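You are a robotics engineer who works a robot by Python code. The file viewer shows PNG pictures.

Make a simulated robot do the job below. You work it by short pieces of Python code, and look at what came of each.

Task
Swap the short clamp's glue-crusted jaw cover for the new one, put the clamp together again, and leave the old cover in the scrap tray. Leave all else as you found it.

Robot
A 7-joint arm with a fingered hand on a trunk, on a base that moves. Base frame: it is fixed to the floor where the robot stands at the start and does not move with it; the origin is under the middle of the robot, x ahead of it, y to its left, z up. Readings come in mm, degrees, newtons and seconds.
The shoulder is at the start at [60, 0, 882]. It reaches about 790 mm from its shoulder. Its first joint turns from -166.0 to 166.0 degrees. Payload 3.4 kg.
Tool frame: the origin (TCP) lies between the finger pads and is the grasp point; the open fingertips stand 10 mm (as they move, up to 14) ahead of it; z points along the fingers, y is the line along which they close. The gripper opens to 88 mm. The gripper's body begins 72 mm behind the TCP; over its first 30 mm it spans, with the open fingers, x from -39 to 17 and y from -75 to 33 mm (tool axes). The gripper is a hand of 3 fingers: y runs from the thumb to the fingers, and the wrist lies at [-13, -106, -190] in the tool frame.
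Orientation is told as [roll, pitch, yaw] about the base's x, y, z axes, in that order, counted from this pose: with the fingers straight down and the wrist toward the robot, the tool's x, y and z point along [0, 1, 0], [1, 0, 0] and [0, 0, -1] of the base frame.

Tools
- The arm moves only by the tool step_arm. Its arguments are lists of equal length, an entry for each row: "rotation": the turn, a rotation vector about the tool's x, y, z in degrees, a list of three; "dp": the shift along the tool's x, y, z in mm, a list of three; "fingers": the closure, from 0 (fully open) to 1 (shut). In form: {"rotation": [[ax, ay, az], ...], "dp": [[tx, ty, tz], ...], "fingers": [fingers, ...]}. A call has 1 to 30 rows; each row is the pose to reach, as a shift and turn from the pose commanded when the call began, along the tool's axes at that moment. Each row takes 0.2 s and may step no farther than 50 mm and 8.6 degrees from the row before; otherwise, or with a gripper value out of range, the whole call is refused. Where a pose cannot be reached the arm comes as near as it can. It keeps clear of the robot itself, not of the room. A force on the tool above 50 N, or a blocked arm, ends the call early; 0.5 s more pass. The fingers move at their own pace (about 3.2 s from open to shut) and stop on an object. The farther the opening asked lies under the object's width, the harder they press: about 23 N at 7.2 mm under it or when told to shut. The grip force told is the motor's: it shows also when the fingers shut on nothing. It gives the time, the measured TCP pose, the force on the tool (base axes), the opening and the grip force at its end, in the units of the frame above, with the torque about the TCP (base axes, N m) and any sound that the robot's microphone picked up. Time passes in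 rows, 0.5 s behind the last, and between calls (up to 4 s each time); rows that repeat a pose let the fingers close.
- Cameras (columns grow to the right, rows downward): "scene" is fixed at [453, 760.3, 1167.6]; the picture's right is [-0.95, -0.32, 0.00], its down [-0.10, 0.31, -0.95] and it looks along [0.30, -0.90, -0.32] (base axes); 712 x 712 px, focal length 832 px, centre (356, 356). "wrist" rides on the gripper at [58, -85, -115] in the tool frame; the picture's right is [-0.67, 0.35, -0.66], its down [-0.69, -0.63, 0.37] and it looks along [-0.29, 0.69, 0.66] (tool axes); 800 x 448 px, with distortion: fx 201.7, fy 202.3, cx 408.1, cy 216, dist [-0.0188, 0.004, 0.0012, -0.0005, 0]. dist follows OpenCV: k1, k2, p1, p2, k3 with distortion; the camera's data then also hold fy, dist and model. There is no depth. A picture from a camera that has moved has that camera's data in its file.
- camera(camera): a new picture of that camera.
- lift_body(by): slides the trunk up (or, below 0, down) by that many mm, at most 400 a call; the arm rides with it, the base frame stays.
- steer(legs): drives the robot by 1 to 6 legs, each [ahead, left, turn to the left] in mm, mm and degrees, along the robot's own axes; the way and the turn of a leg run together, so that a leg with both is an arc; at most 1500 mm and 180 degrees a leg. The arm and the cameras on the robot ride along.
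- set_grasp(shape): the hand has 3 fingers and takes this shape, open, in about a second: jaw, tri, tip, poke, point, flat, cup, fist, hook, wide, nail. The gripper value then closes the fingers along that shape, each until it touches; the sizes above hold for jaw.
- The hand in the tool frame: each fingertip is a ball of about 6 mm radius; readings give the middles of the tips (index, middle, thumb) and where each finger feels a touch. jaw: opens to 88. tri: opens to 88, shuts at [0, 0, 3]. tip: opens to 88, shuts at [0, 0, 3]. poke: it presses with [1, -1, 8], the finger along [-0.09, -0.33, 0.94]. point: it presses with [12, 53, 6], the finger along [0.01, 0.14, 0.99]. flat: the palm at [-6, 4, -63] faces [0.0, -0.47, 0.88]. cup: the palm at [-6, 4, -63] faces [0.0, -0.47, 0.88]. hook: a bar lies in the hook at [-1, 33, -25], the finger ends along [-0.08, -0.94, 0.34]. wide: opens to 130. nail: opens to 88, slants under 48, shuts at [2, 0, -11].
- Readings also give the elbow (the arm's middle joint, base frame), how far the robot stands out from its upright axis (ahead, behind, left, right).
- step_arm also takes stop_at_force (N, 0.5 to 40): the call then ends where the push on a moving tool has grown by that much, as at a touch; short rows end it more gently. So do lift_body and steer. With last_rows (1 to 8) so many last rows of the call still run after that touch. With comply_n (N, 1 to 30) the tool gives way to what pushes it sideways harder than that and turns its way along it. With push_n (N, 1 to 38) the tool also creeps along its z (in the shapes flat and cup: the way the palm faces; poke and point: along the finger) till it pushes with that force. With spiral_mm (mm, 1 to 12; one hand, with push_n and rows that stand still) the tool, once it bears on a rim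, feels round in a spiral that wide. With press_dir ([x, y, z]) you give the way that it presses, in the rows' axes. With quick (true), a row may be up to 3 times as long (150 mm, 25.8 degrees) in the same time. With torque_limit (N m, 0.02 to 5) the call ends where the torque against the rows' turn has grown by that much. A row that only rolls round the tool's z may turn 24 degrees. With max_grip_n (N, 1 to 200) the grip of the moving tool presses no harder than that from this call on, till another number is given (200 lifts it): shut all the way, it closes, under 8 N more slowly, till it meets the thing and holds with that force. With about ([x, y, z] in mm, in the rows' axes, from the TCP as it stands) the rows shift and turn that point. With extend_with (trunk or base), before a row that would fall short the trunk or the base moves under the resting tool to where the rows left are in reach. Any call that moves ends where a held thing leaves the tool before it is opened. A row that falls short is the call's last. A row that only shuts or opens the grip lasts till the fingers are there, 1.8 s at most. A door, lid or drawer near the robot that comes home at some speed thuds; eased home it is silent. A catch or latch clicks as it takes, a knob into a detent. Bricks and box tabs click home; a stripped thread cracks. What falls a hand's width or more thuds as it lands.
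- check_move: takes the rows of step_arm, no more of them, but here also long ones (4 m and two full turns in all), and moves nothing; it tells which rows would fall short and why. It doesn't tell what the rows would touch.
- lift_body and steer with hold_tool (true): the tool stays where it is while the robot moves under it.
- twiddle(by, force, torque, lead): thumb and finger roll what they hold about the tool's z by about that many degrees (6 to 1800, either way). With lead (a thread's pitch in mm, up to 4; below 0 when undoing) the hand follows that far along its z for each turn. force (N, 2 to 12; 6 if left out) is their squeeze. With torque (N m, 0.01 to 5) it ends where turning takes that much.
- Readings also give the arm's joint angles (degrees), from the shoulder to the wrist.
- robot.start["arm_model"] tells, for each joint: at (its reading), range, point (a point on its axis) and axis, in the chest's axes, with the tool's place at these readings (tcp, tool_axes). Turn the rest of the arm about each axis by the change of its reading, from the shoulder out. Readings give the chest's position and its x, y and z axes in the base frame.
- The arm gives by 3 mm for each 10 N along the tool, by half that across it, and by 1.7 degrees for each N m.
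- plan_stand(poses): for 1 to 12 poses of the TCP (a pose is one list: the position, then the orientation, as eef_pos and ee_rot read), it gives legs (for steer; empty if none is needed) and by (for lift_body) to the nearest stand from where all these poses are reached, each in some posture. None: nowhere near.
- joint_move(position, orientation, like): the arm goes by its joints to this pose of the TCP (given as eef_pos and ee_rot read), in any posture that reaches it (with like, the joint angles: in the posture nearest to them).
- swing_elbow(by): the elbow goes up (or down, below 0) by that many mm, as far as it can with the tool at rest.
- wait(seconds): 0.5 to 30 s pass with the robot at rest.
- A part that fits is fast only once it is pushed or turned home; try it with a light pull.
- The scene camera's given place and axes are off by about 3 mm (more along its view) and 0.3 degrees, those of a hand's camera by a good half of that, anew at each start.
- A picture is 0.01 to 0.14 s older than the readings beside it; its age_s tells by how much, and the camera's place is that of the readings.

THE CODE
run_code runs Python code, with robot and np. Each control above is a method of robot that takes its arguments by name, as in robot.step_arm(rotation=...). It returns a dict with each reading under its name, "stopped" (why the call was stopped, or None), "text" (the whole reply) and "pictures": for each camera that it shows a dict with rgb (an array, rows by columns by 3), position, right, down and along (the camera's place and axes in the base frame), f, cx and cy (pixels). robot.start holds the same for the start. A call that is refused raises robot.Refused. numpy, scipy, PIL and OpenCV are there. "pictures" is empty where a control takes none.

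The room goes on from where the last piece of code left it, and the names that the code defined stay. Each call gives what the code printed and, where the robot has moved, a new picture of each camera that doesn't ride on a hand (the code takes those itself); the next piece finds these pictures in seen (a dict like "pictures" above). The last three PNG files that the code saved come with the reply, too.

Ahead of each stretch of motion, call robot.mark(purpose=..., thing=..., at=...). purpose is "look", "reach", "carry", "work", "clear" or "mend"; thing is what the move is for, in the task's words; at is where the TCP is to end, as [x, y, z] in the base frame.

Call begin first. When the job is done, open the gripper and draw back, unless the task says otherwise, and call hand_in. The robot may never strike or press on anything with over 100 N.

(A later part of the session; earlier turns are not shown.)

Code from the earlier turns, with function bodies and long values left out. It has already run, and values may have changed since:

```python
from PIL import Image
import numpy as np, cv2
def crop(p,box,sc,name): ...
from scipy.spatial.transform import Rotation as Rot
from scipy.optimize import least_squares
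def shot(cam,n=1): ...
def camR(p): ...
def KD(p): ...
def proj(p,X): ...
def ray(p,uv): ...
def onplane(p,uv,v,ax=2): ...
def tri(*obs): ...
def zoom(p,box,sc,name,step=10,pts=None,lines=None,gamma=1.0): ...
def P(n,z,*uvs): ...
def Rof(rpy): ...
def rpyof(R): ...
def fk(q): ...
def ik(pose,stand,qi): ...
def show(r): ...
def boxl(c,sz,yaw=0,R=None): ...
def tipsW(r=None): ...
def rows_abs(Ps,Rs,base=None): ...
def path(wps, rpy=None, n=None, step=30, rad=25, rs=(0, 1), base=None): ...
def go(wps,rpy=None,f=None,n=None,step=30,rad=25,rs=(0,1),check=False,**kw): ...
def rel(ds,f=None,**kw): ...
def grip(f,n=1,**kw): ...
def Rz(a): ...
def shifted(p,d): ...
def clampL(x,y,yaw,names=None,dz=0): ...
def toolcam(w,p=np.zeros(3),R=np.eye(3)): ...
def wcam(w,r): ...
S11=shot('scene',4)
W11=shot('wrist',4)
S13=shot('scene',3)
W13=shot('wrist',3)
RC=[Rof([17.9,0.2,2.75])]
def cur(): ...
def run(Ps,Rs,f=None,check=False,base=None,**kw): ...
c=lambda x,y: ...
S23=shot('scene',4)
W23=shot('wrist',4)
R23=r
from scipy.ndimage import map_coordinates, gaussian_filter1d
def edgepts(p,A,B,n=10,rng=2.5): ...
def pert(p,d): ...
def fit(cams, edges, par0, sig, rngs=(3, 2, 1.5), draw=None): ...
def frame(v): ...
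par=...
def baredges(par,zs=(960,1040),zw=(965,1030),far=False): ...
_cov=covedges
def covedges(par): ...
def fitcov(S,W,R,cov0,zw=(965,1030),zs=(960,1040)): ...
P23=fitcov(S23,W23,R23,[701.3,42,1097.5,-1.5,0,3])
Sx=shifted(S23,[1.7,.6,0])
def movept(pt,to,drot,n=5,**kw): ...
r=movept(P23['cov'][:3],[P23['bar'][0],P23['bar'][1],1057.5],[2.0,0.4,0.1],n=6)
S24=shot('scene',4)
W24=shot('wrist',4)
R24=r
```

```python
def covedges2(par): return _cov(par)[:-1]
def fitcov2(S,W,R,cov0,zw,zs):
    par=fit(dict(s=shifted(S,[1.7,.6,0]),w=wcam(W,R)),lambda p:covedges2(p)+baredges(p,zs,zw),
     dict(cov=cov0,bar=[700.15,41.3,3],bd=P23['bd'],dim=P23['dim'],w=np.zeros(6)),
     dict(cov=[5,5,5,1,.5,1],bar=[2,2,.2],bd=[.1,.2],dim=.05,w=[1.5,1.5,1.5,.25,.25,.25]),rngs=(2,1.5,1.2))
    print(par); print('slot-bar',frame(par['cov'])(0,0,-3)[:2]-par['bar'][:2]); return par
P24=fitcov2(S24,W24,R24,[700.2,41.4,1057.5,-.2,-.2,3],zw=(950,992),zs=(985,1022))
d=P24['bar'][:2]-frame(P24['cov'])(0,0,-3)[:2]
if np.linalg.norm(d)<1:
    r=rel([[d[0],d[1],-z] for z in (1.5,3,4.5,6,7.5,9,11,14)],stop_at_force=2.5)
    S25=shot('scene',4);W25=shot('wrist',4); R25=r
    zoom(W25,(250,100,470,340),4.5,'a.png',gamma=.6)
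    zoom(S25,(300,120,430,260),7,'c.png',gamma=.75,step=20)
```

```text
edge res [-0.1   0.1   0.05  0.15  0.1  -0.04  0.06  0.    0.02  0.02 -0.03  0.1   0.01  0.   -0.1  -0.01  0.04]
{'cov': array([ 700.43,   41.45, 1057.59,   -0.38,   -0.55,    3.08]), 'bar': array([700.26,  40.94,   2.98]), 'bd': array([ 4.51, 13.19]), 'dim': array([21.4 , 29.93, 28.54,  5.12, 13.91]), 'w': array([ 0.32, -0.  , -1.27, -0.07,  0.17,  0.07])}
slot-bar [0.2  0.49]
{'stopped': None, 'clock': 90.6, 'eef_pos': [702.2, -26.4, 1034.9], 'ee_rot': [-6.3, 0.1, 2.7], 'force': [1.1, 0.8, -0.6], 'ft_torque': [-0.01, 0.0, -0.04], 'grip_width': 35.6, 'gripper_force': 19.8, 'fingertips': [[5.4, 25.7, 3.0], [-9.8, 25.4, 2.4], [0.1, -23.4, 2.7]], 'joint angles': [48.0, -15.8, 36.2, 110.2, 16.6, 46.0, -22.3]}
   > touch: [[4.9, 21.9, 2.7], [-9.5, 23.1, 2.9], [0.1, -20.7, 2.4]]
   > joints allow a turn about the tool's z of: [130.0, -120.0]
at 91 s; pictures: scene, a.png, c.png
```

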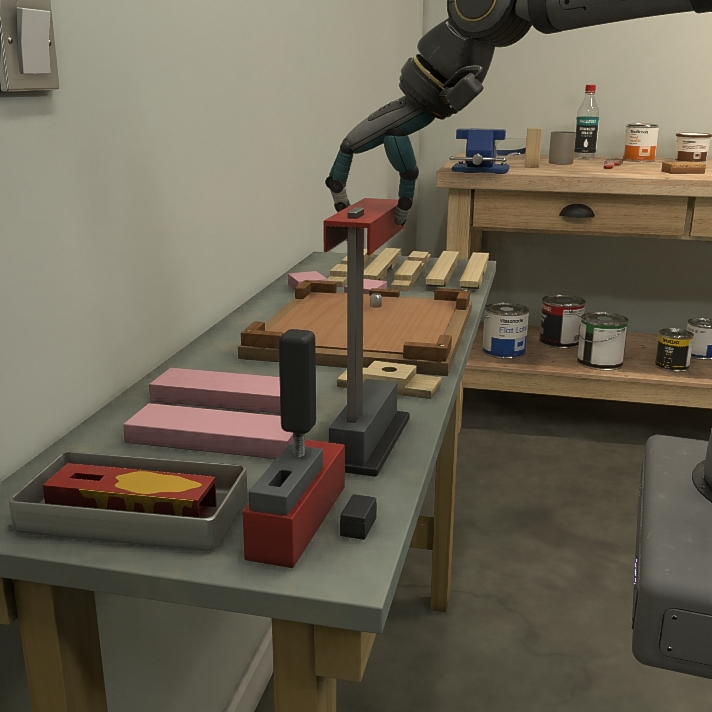

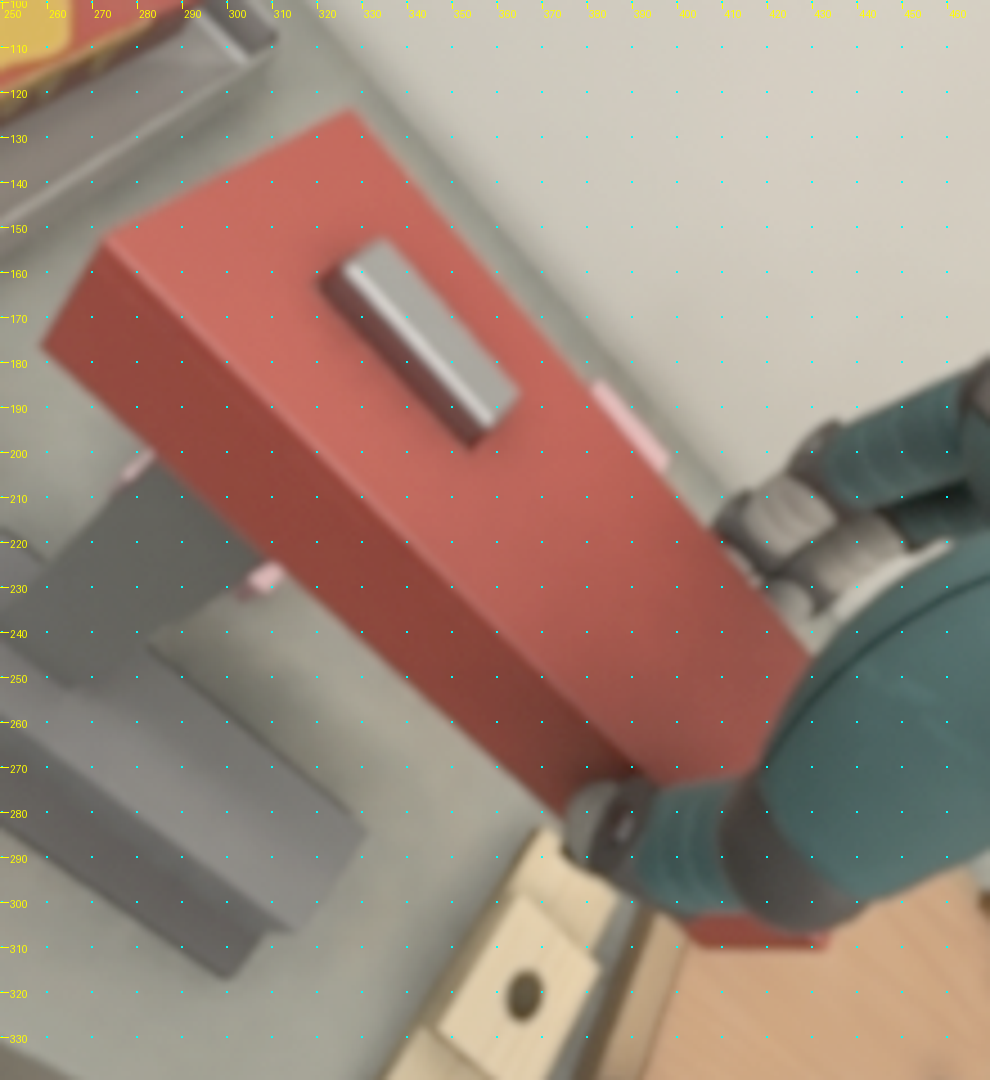

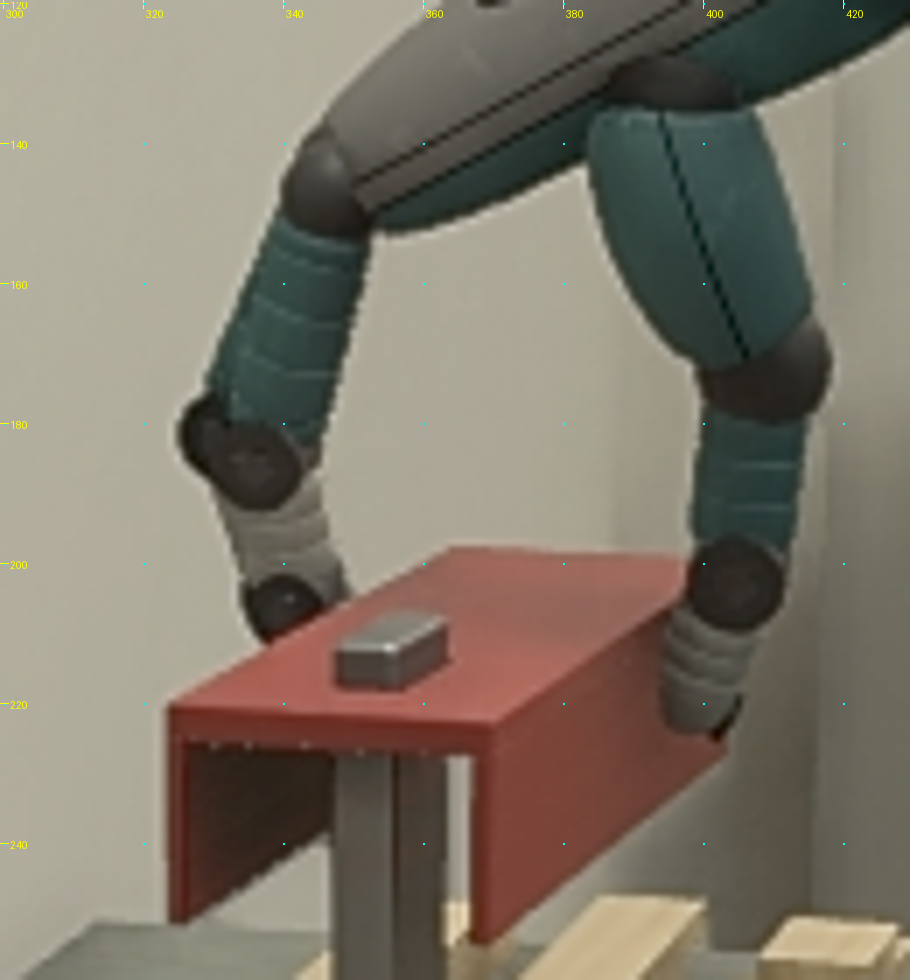

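```python
ds=[[0,0,-z] for z in np.linspace(0,163,11)[1:]]
rel(ds,check=True)
r=rel(ds,stop_at_force=3)
S26=shot('scene',4);W26=shot('wrist',4); R26=r
zoom(W26,(220,100,470,360),4,'a.png',gamma=.6)
zoom(S26,(300,330,440,490),7,'c.png',gamma=.65,step=20)
```

```text
every row is in reach
fingertips at the last pose, as now bent (base frame): [[728.0, -20.0, 868.0], [729.0, -35.0, 870.0], [679.0, -27.0, 870.0]]
{'stopped': None, 'clock': 97.6, 'eef_pos': [703.4, -24.7, 872.0], 'ee_rot': [-6.2, 0.1, 2.5], 'force': [0.6, -0.4, -0.3], 'ft_torque': [-0.02, -0.01, 0.02], 'grip_width': 35.2, 'gripper_force': 20.1, 'fingertips': [[4.0, 25.1, 2.4], [-9.5, 26.1, 3.0], [0.1, -23.4, 2.7]], 'joint angles': [48.4, -1.6, 43.4, 130.4, 3.1, 13.5, -12.3]}
   > touch: [[4.3, 22.2, 3.3], [-8.6, 23.3, 3.4], [0.6, -21.1, 2.5]]
   > joints allow a turn about the tool's z of: [0.0, 0.0]
at 98 s; pictures: scene, a.png, c.png
```

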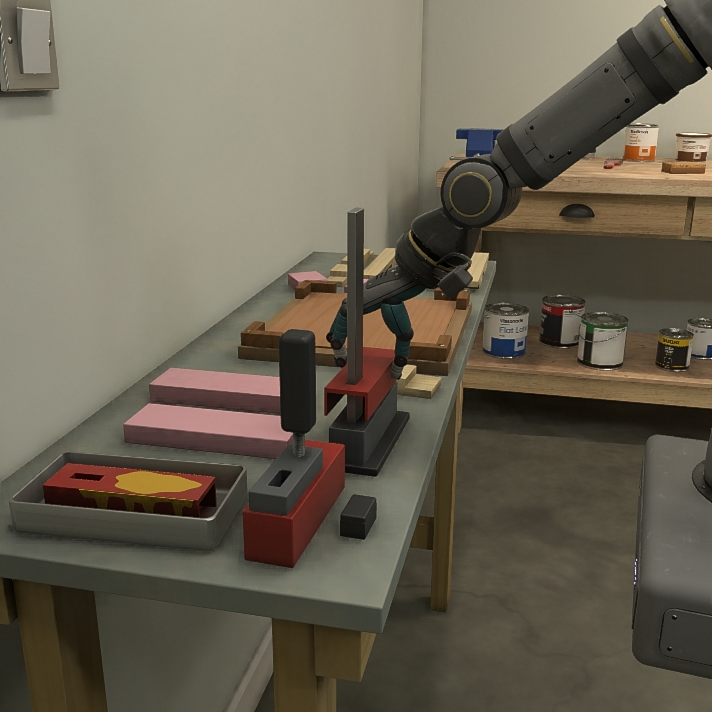

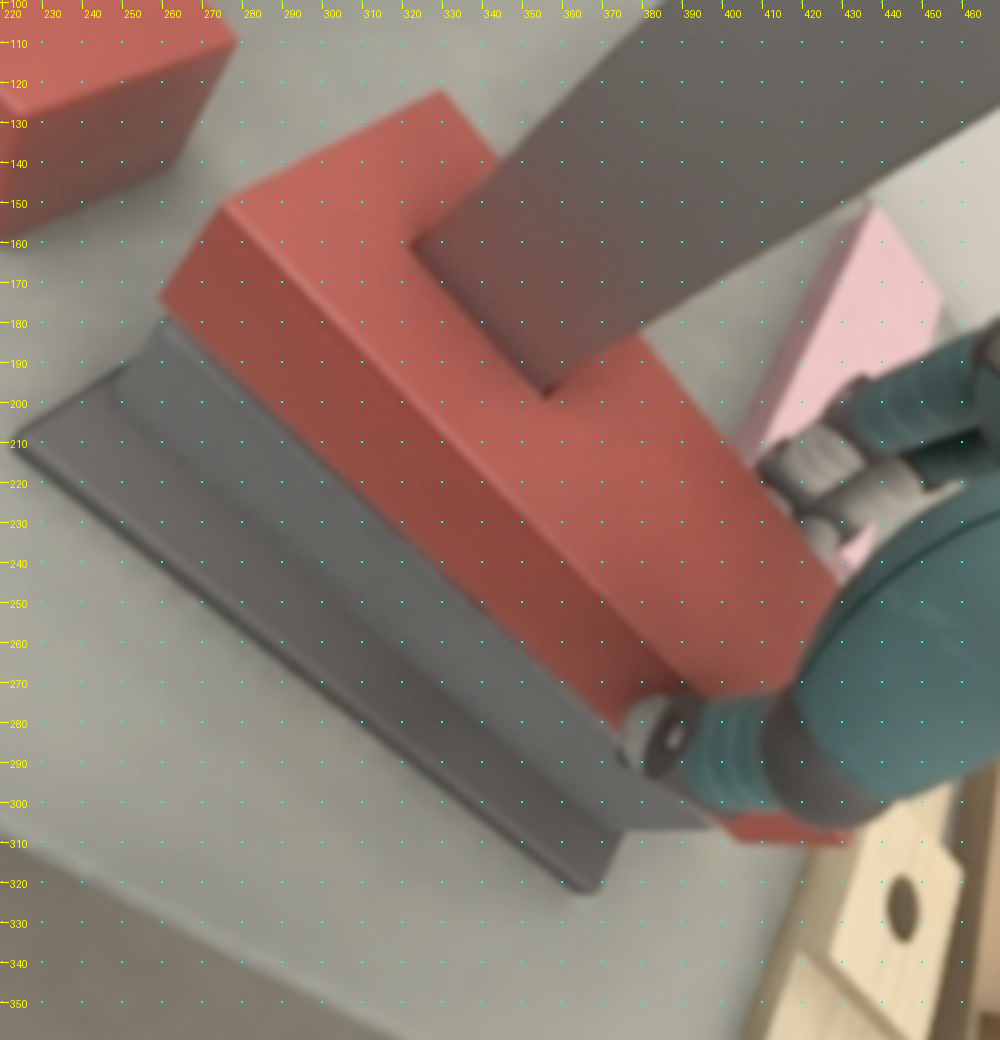

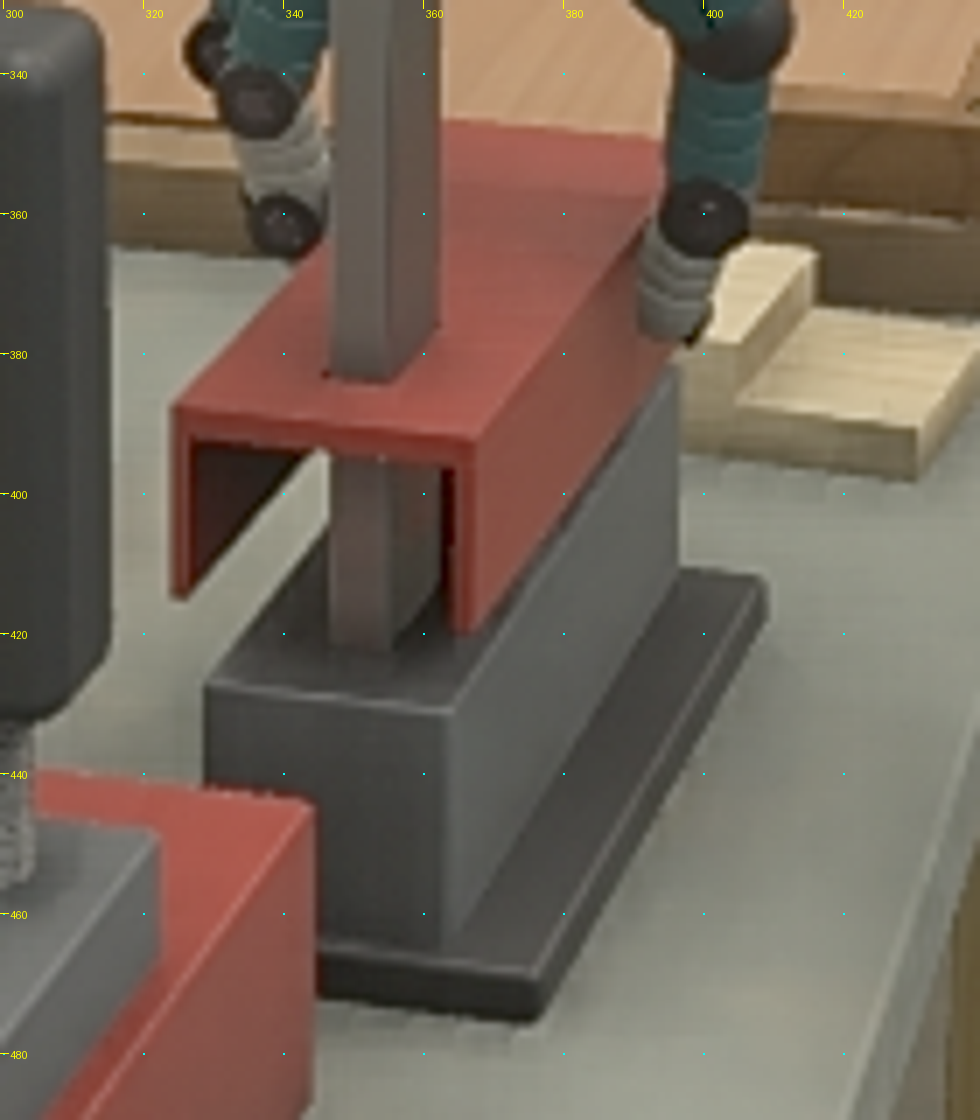

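```python
def e26(par):
    c=frame(par['cov']); h,e,H,sx,sy=P23['dim']; b=frame(np.r_[par['bar'][:2],0,0,0,par['bar'][2]]); j,y0,y1=par['jd']
    return [('w',c(-h,25,0),c(-h,-50,0)),('w',c(h,-14,0),c(h,-40,0)),('w',c(-17,e,0),c(17,e,0)),('w',c(-h,e,-3),c(-h,e,-25)),('w',c(-h,25,-H),c(-h,-50,-H)),('w',c(-h,e-140,-4),c(-h,e-140,-24)),
       ('s',c(h,e,-3),c(h,e,-26)),('s',c(-18,e,0),c(18,e,0)),('s',c(h,25,0),c(h,-30,0)),('s',c(-h,25,-H),c(-h,-90,-H)),('s',c(16,e-140,0),c(-10,e-140,0)),
       ('s',b(j,y0,832),b(j,y0,842)),('s',b(-j,y1,815),b(-j,y1,830)),('s',b(-j,y0,812),b(-j,y0,842)),('s',b(j,y1,844.5),b(j,y1,844.6)),
       ('s',b(4.3,13,900),b(4.3,13,960)),('s',b(-4.3,-13,900),b(-4.3,-13,960)),('w',b(-4.5,13.2,895),b(-4.5,13.2,925)),('w',b(-4.5,-13.1,895),b(-4.5,-13.1,925)),
       ('w',b(-j,y0,818),b(-j,y0,840)),('w',b(-j,y1,812),b(-j,y1,838))]
e26b=lambda p:[k for i,k in enumerate(e26(p)) if i!=14]
P26=fit(dict(s=shifted(S26,[1.7,.6,0]),w=wcam(W26,R26)),e26b,dict(cov=[701.2,41.3,881.5,1.3,-.5,3],bar=[700.6,41.2,3],jd=[17.5,30,-106],w=np.zeros(6)),
   dict(cov=[5,5,5,2,1,2],bar=[2,2,1],jd=[.5,1,2],w=[1.5,1.5,1.5,.25,.25,.25]),rngs=(2,1.5,1.2),draw=dict(s=((300,330,440,490),7,'c.png'),w=((220,100,470,360),4,'a.png')))
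print(P26)
c=frame(P26['cov']); Rb=Rz(P26['bar'][2]); o=np.r_[P26['bar'][:2],0]
for k in [(19,30,-28.5),(-19,30,-28.5),(19,-107.5,-28.5),(-19,-107.5,-28.5)]: print(Rb.T@(c(*k)-o))
rel([[0,0,-z] for z in (5,10,15,20,25,30,35,38)],check=True)
```

```text
edge res [-0.01  0.03  0.    0.   -0.06 -0.03 -0.02  0.01  0.01  0.09  0.06  0.11 -0.    0.09 -0.2  -0.    0.07 -0.06  0.    0.  ]
{'cov': array([701.03,  41.84, 883.51,   1.3 ,  -0.57,   2.92]), 'bar': array([700.59,  41.98,   2.52]), 'jd': array([  17.41,   29.96, -105.64]), 'w': array([ 1.31, -0.35,  0.6 , -0.01, -0.  , -0.01])}
[ 19.49  30.62 855.89]
[-18.5   30.35 855.51]
[  20.48 -106.84  852.77]
[ -17.52 -107.11  852.39]
every row is in reach
fingertips at the last pose, as now bent (base frame): [[728.0, -21.0, 830.0], [729.0, -34.0, 831.0], [679.0, -27.0, 832.0]]
at 98 s; pictures: scene, c.png, a.png
```

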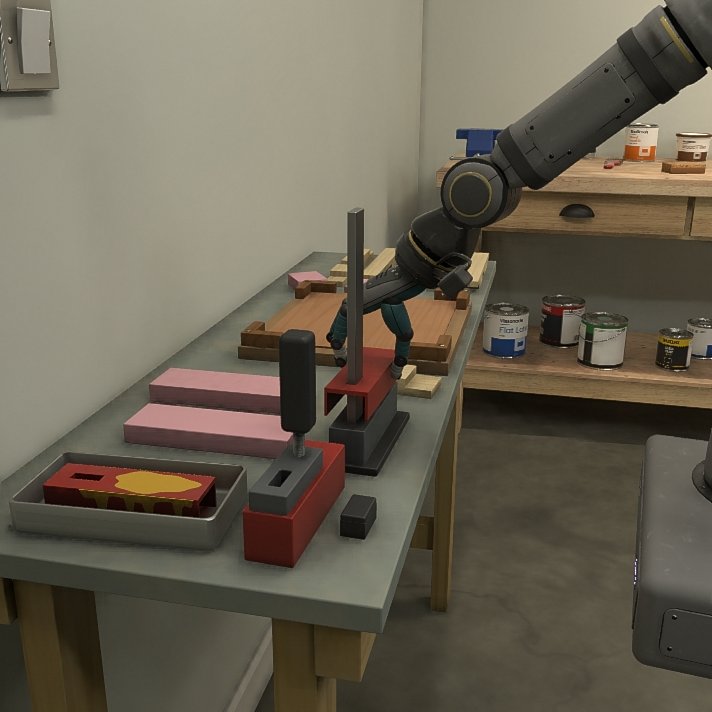

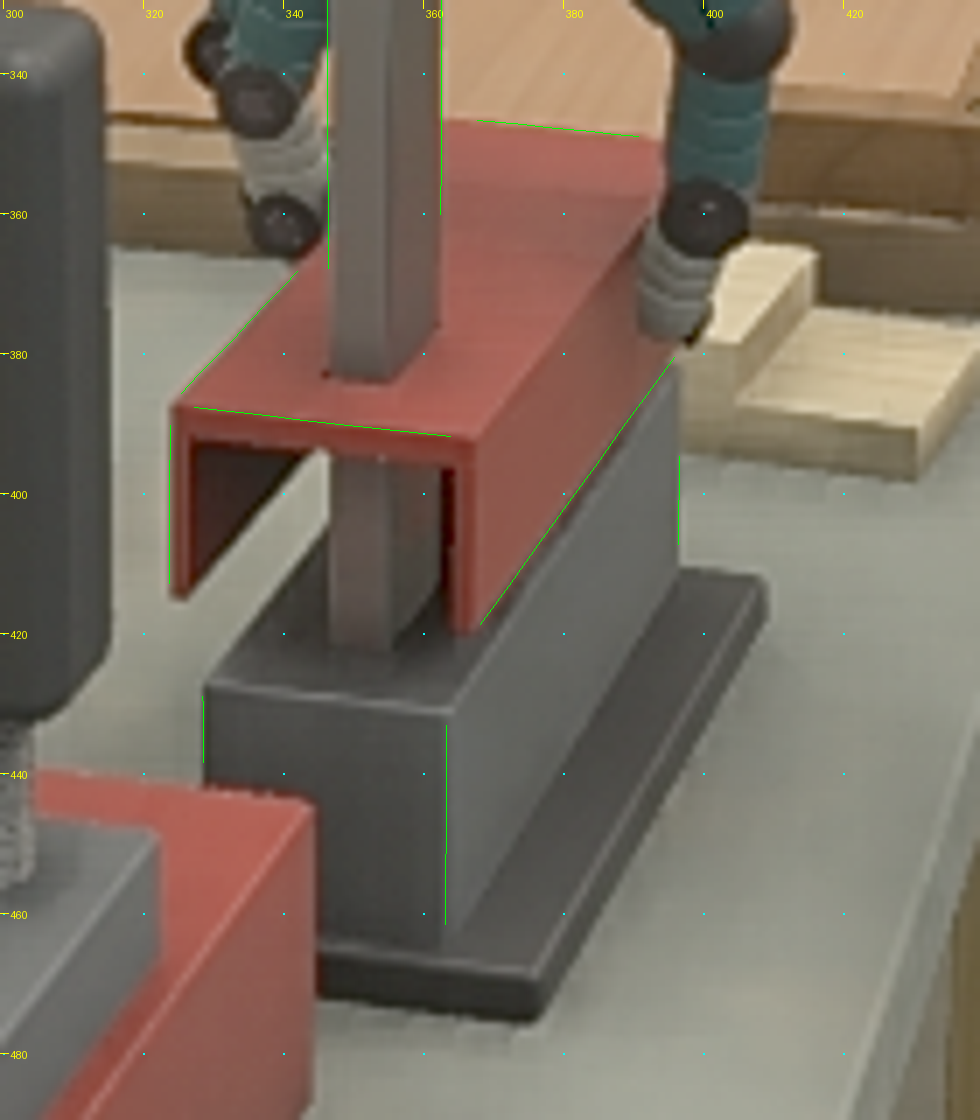

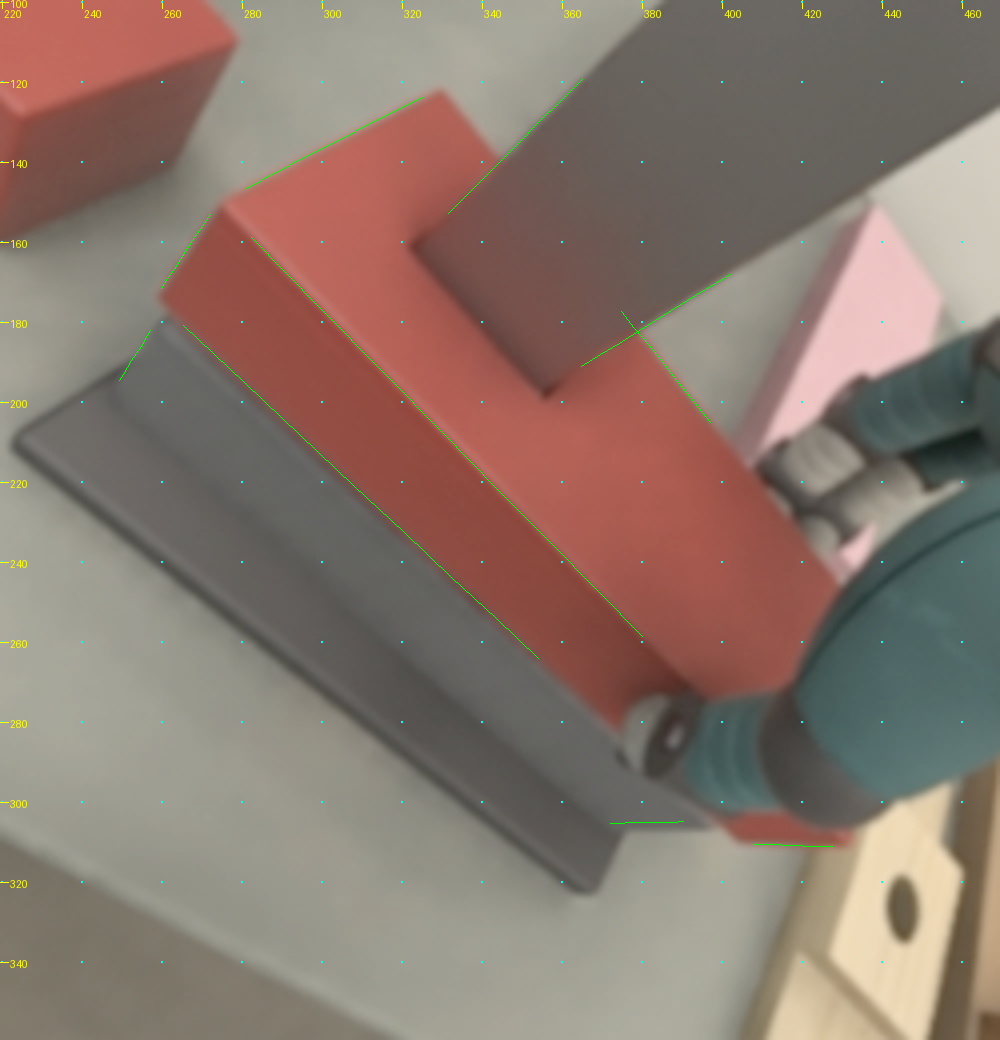

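```python
p,R=cur(); pt=P26['cov'][:3]; Ps=[];Rs=[]
for i,z in enumerate((3,6,10,14,19,24,28,31,33,35,37,39,41)):
    k=min(1,(i+1)/2); D=Rot.from_rotvec(np.array([-1.2,0.2,-0.15])*k,degrees=True).as_matrix()
    Ps.append(pt+[-0.6*k,0,-z]+D@(p-pt)); Rs.append(D@R)
r=run(Ps,Rs,stop_at_force=4); RC[0]=Rs[-1]
S27=shot('scene',4);W27=shot('wrist',4); R27=r
zoom(W27,(220,100,470,360),4,'a.png',gamma=.6)
zoom(S27,(300,330,440,490),7,'c.png',gamma=.65,step=20)
```

```text
{'stopped': "stopped in row 12: the force on the tool changed by as much as was asked; the commanded pose now lies on the row's line, as far along as the tool got", 'clock': 100.5, 'eef_pos': [703.2, -27.6, 839.9], 'ee_rot': [-6.9, 0.4, 2.7], 'force': [0.2, 0.5, -0.7], 'ft_torque': [-0.03, 0.0, 0.02], 'grip_width': 35.3, 'gripper_force': 20.1, 'fingertips': [[4.0, 25.1, 2.4], [-9.8, 25.8, 3.8], [0.1, -23.4, 2.7]], 'joint angles': [42.1, 4.6, 38.5, 132.1, -28.4, 8.2, 17.0]}
   > touch: [[3.7, 21.9, 3.3], [-10.5, 21.9, 3.0], [-0.1, -21.0, 1.4]]
   > joints allow a turn about the tool's z of: [0.0, 0.0]
   > stopped in row 12: the force on the tool changed by as much as was asked; the commanded pose now lies on the row's line, as far along as the tool got
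at 100 s; pictures: scene, a.png, c.png
```

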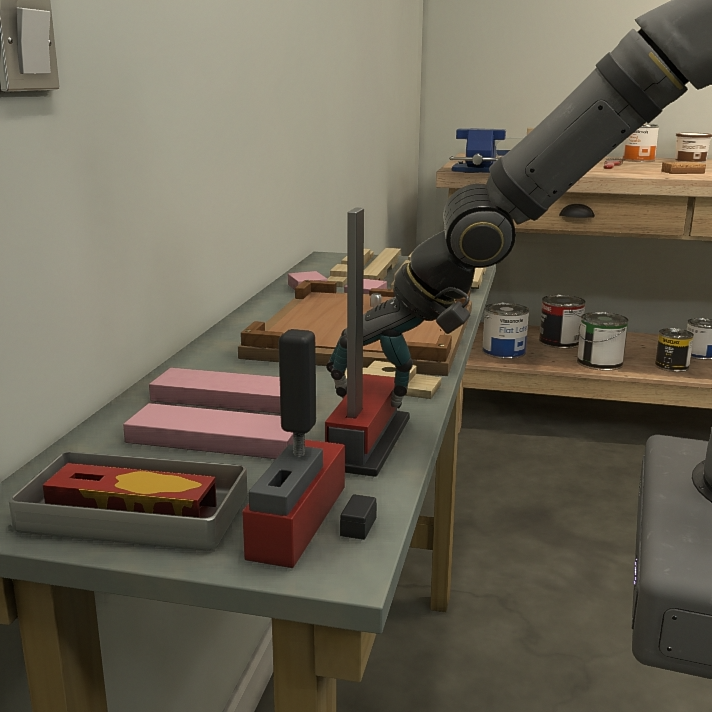

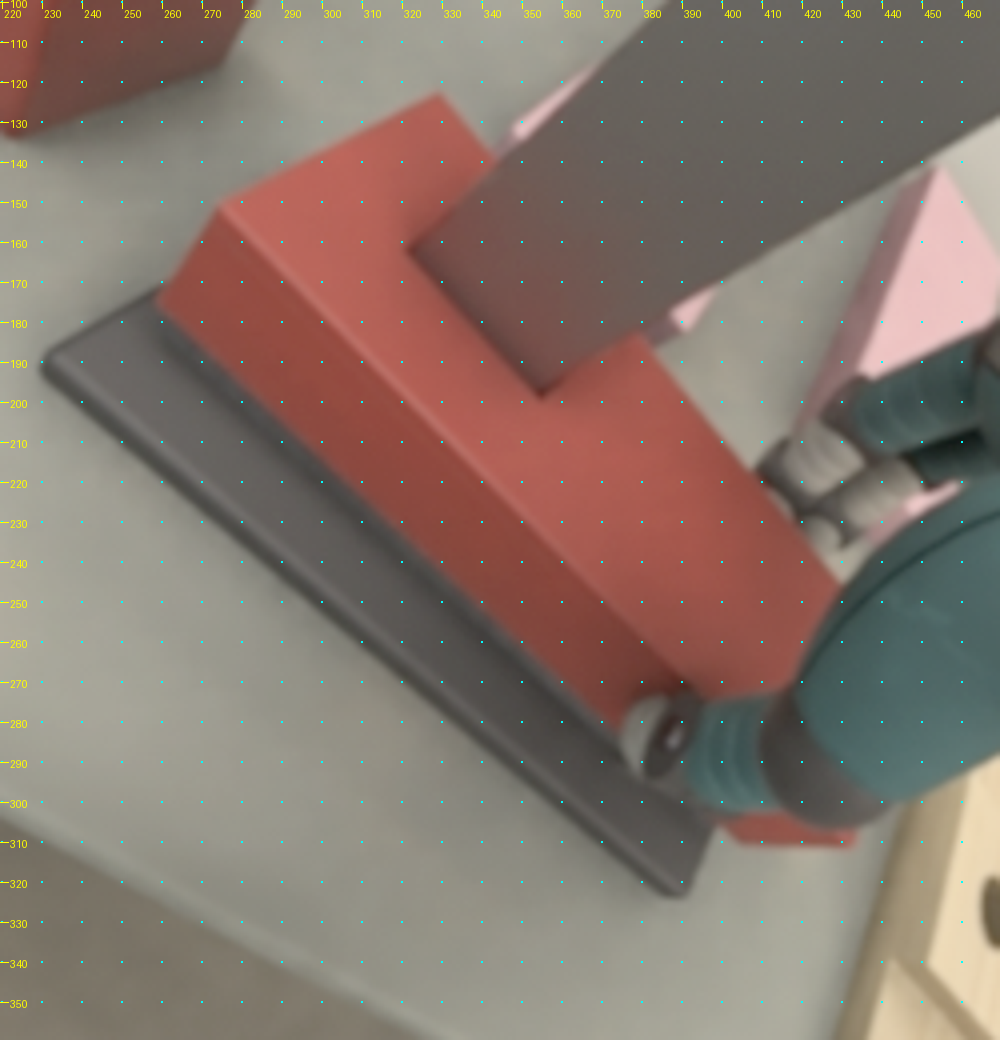

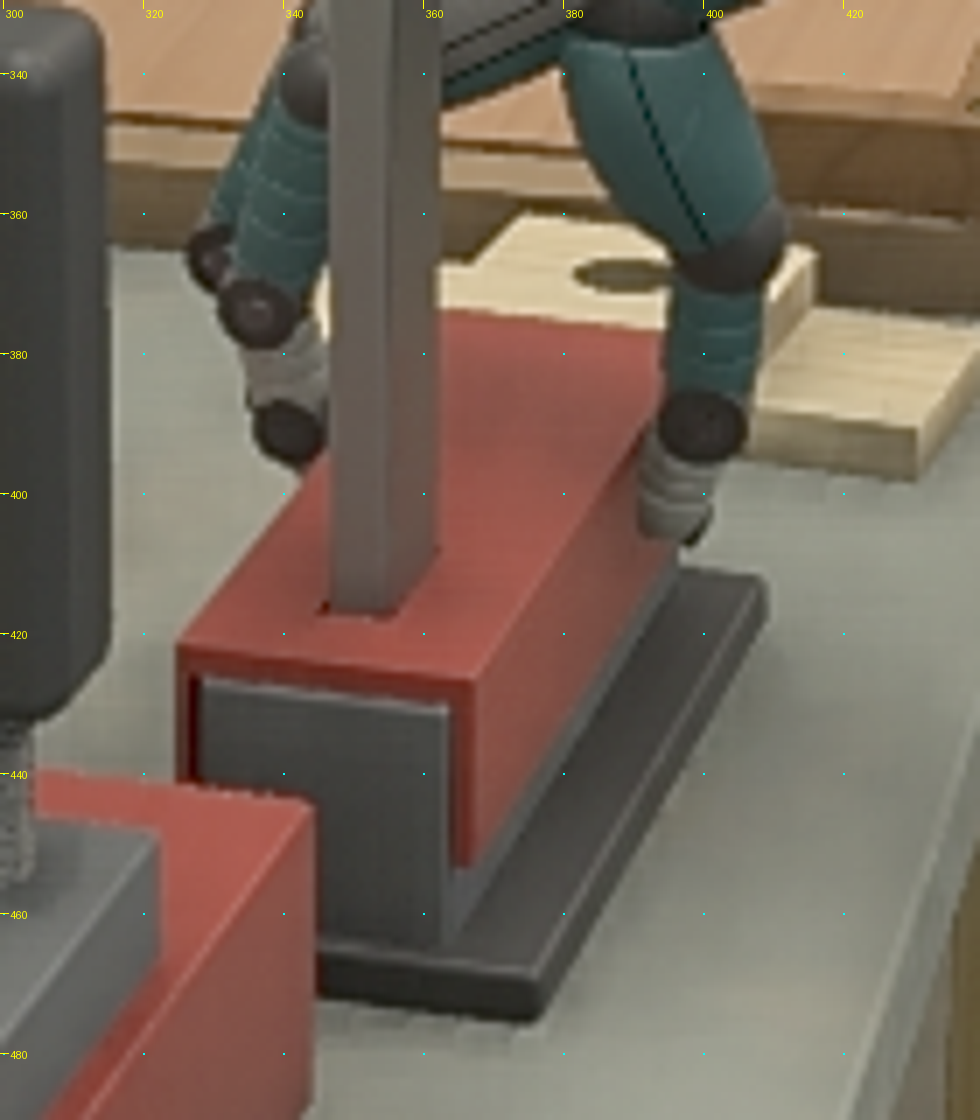

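```python
robot.mark(purpose='clear',thing="new jaw cover",at=[703,-30,900])
r=grip(0.37,1)
RC[0]=Rof([-7.2,0.4,2.6])
robot.mark(purpose='reach',thing="short clamp's sliding jaw",at=[708.5,168,950])
Ps,Rs=path([[703,-30,900],[703,-22,1072],[708.5,168,1072],[708.5,168,951]],[0,-0.1,3],step=35,rad=45,rs=(0.1,0.7))
fs=[0.37]*4+[0.52]*(len(Ps)-4)
ro,dp=rows_abs(Ps,Rs); t=robot.check_move(rotation=ro,dp=dp,fingers=fs)['text']; print(t)
if t.startswith('every'):
    r=run(Ps,Rs,fs)
    S28=shot('scene',4);W28=shot('wrist',4); R28=r
    def side(a,b,box,sc,name,**k):
        zoom(a,box,sc,'t1.jpg',**k); zoom(b,box,sc,'t2.jpg',**k); Image.fromarray(np.hstack([np.array(Image.open('t1.jpg')),np.array(Image.open('t2.jpg'))])).save(name)
    side(W13,W28,(320,200,440,310),6,'a.png',gamma=.55)
    side(S13,S28,(240,290,360,400),6,'c.png',gamma=.65)
```

```text
{'stopped': None, 'clock': 101.7, 'eef_pos': [703.3, -27.5, 840.0], 'ee_rot': [-6.9, 0.4, 2.7], 'force': [-0.2, 0.2, 0.2], 'ft_torque': [0.01, -0.02, 0.0], 'grip_width': 56.6, 'gripper_force': 0.0, 'fingertips': [[5.0, 33.6, 3.0], [-10.4, 34.0, 3.4], [0.2, -35.1, 3.2]], 'joint angles': [42.1, 4.6, 38.6, 132.1, -28.3, 8.2, 16.9]}
   > mean force: [0.0, -0.14, -0.14]
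   > joints allow a turn about the tool's z of: [0.0, 0.0]
every row is in reach
fingertips at the last pose, as now bent (base frame): [[742.0, 176.0, 948.0], [742.0, 161.0, 948.0], [673.0, 168.0, 948.0]]
{'stopped': None, 'clock': 106.2, 'eef_pos': [708.9, 169.9, 950.2], 'ee_rot': [-0.2, 0.2, 3.0], 'force': [0.2, 1.4, 0.1], 'ft_torque': [0.0, -0.02, 0.0], 'grip_width': 42.4, 'gripper_force': 0.0, 'fingertips': [[4.7, 27.2, 3.5], [-9.0, 26.7, 3.0], [-0.8, -28.3, 1.9]], 'joint angles': [65.1, -10.7, 86.5, 113.5, -3.8, 32.5, 24.0]}
   > joints allow a turn about the tool's z of: [120.0, -150.0]
at 106 s; pictures: scene, a.png, c.png
```

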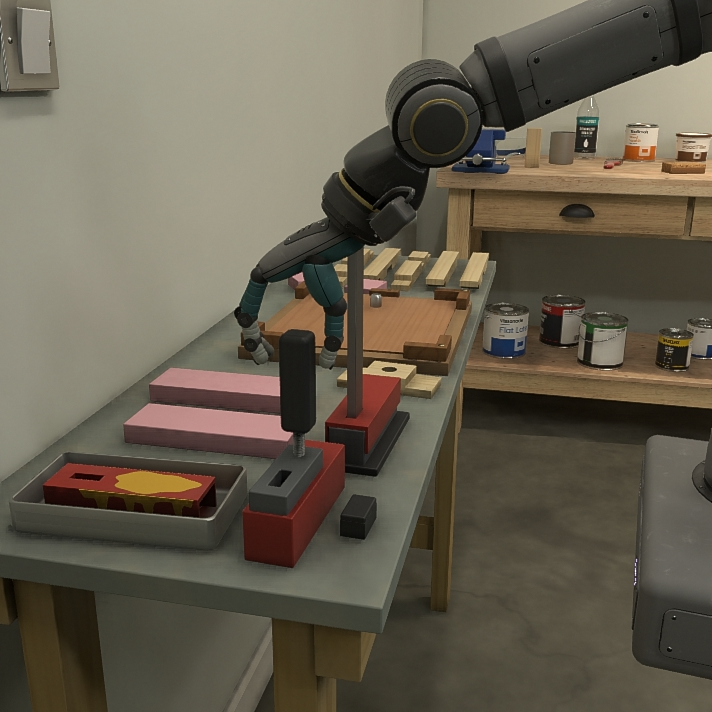

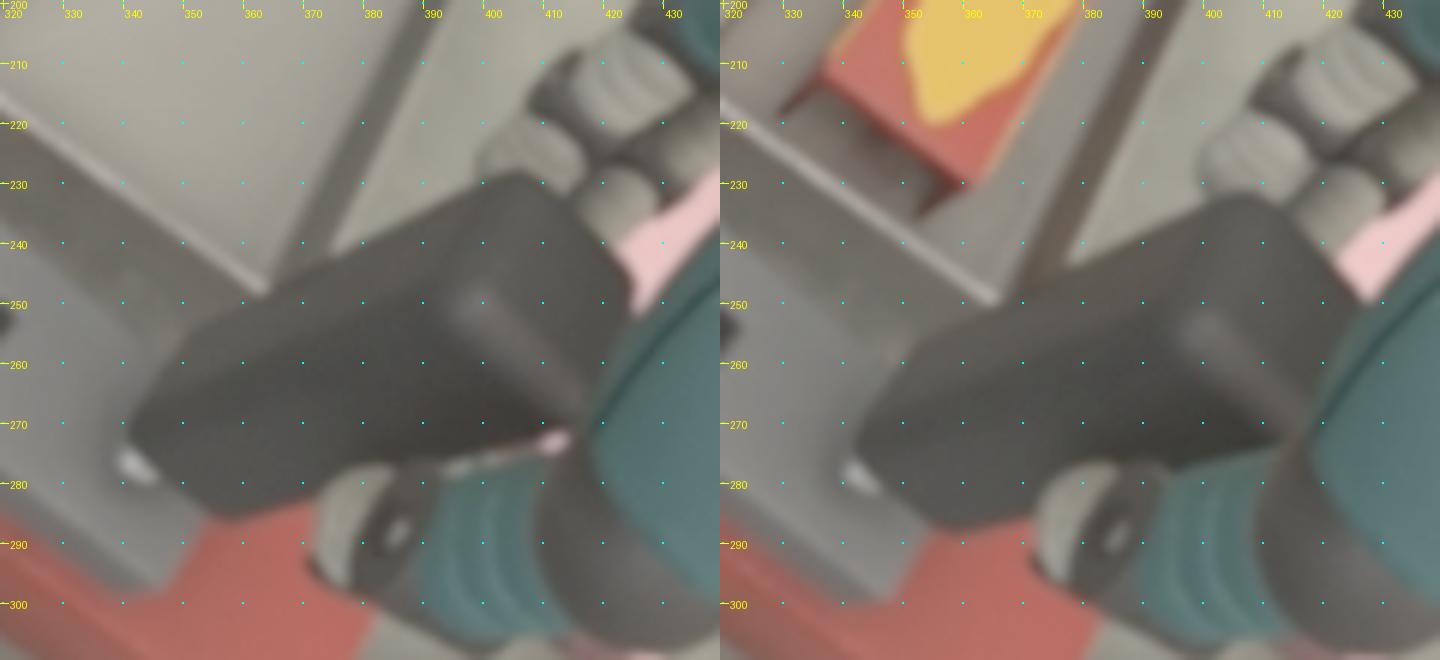

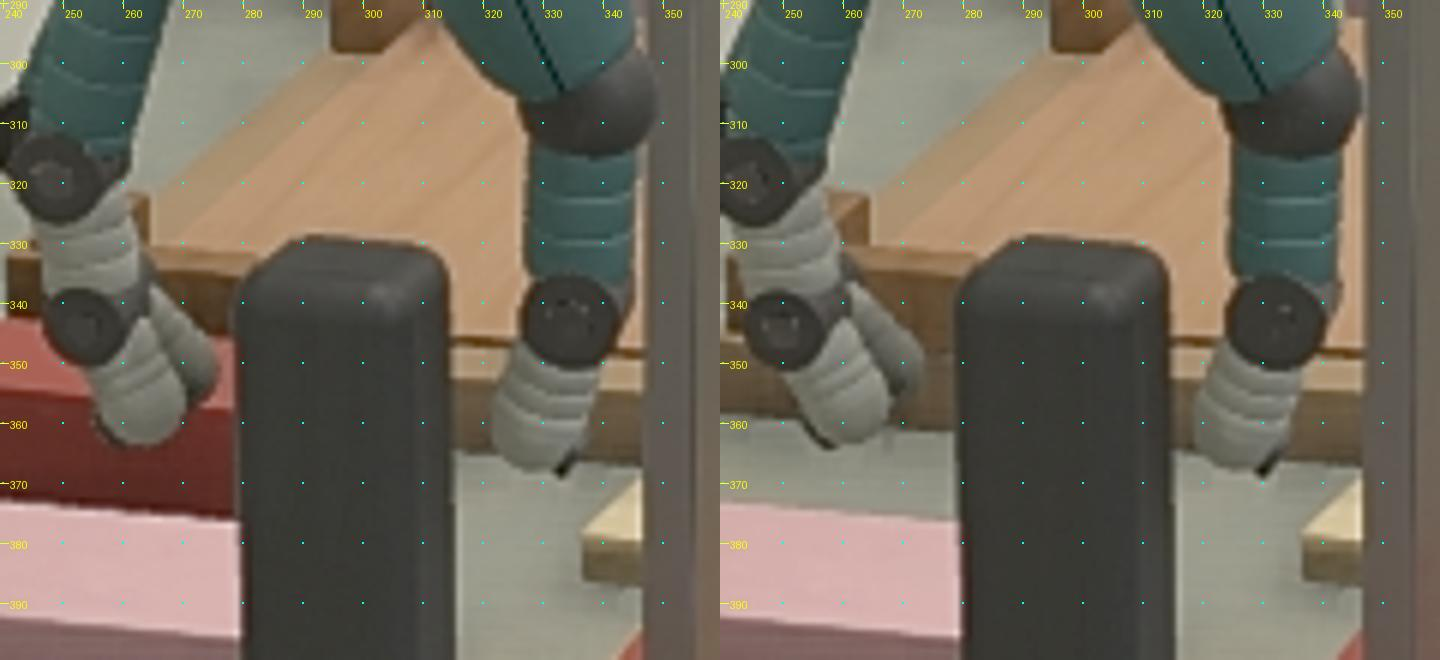

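```python
r=rel([[-1.8,-1.3,0]]*2,[0.6,1.0],max_grip_n=22)
W29=shot('wrist',3); R29=r
if 15<r['grip_width']<25 and r['fingertips'][0][0]<9:
    robot.mark(purpose='carry',thing="short clamp's sliding jaw",at=[704,-3,1214])
    RC[0]=Rof([-0.1,0.05,3])
    Ps,Rs=path([[707,168,1222],[704,20,1220],[703.7,-3,1215]],[0,0,2.8],step=28,rad=35)
    ro,dp=rows_abs(Ps,Rs); t=robot.check_move(rotation=ro,dp=dp,fingers=[1]*len(dp))['text']; print(t)
    if t.startswith('every'): r=run(Ps,Rs)
S30=shot('scene',4);W30=shot('wrist',4); R30=r
side(W11,W30,(230,200,400,345),4.5,'a.png',gamma=.55)
side(S11,S30,(310,100,420,240),6,'c.png',gamma=.65)
```

```text
{'stopped': None, 'clock': 108.5, 'eef_pos': [707.7, 167.7, 949.8], 'ee_rot': [-0.1, 0.3, 3.0], 'force': [-0.5, 1.2, 0.5], 'ft_torque': [0.01, 0.02, 0.03], 'grip_width': 20.5, 'gripper_force': 22.4, 'fingertips': [[3.7, 15.2, 3.2], [-9.1, 15.7, 3.3], [-0.2, -17.6, 1.9]], 'joint angles': [63.0, -10.6, 84.4, 114.0, -3.6, 32.4, 23.9]}
   > touch: [[4.2, 12.0, 2.7], [-8.7, 12.4, 3.2], [0.8, -15.1, 2.0]]
   > joints allow a turn about the tool's z of: [120.0, -160.0]
every row is in reach
fingertips at the last pose, as now bent (base frame): [[717.0, 2.0, 1213.0], [719.0, -11.0, 1213.0], [684.0, -3.0, 1214.0]]
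{'stopped': None, 'clock': 113.6, 'eef_pos': [703.4, -1.7, 1216.2], 'ee_rot': [0.0, 0.0, 2.6], 'force': [-0.2, 0.5, -6.1], 'ft_torque': [-0.01, 0.02, -0.01], 'grip_width': 18.9, 'gripper_force': 22.4, 'fingertips': [[6.4, 14.8, 3.3], [-9.1, 15.7, 3.3], [0.0, -16.1, 1.7]], 'joint angles': [87.2, 12.5, 101.6, 63.1, -17.0, 82.0, 4.5]}
   > touch: [[6.0, 12.2, 2.7], [-8.8, 11.8, 3.1], [0.7, -13.1, 2.2]]
   > joints allow a turn about the tool's z of: [80.0, -60.0]
at 114 s; pictures: scene, a.png, c.png
```

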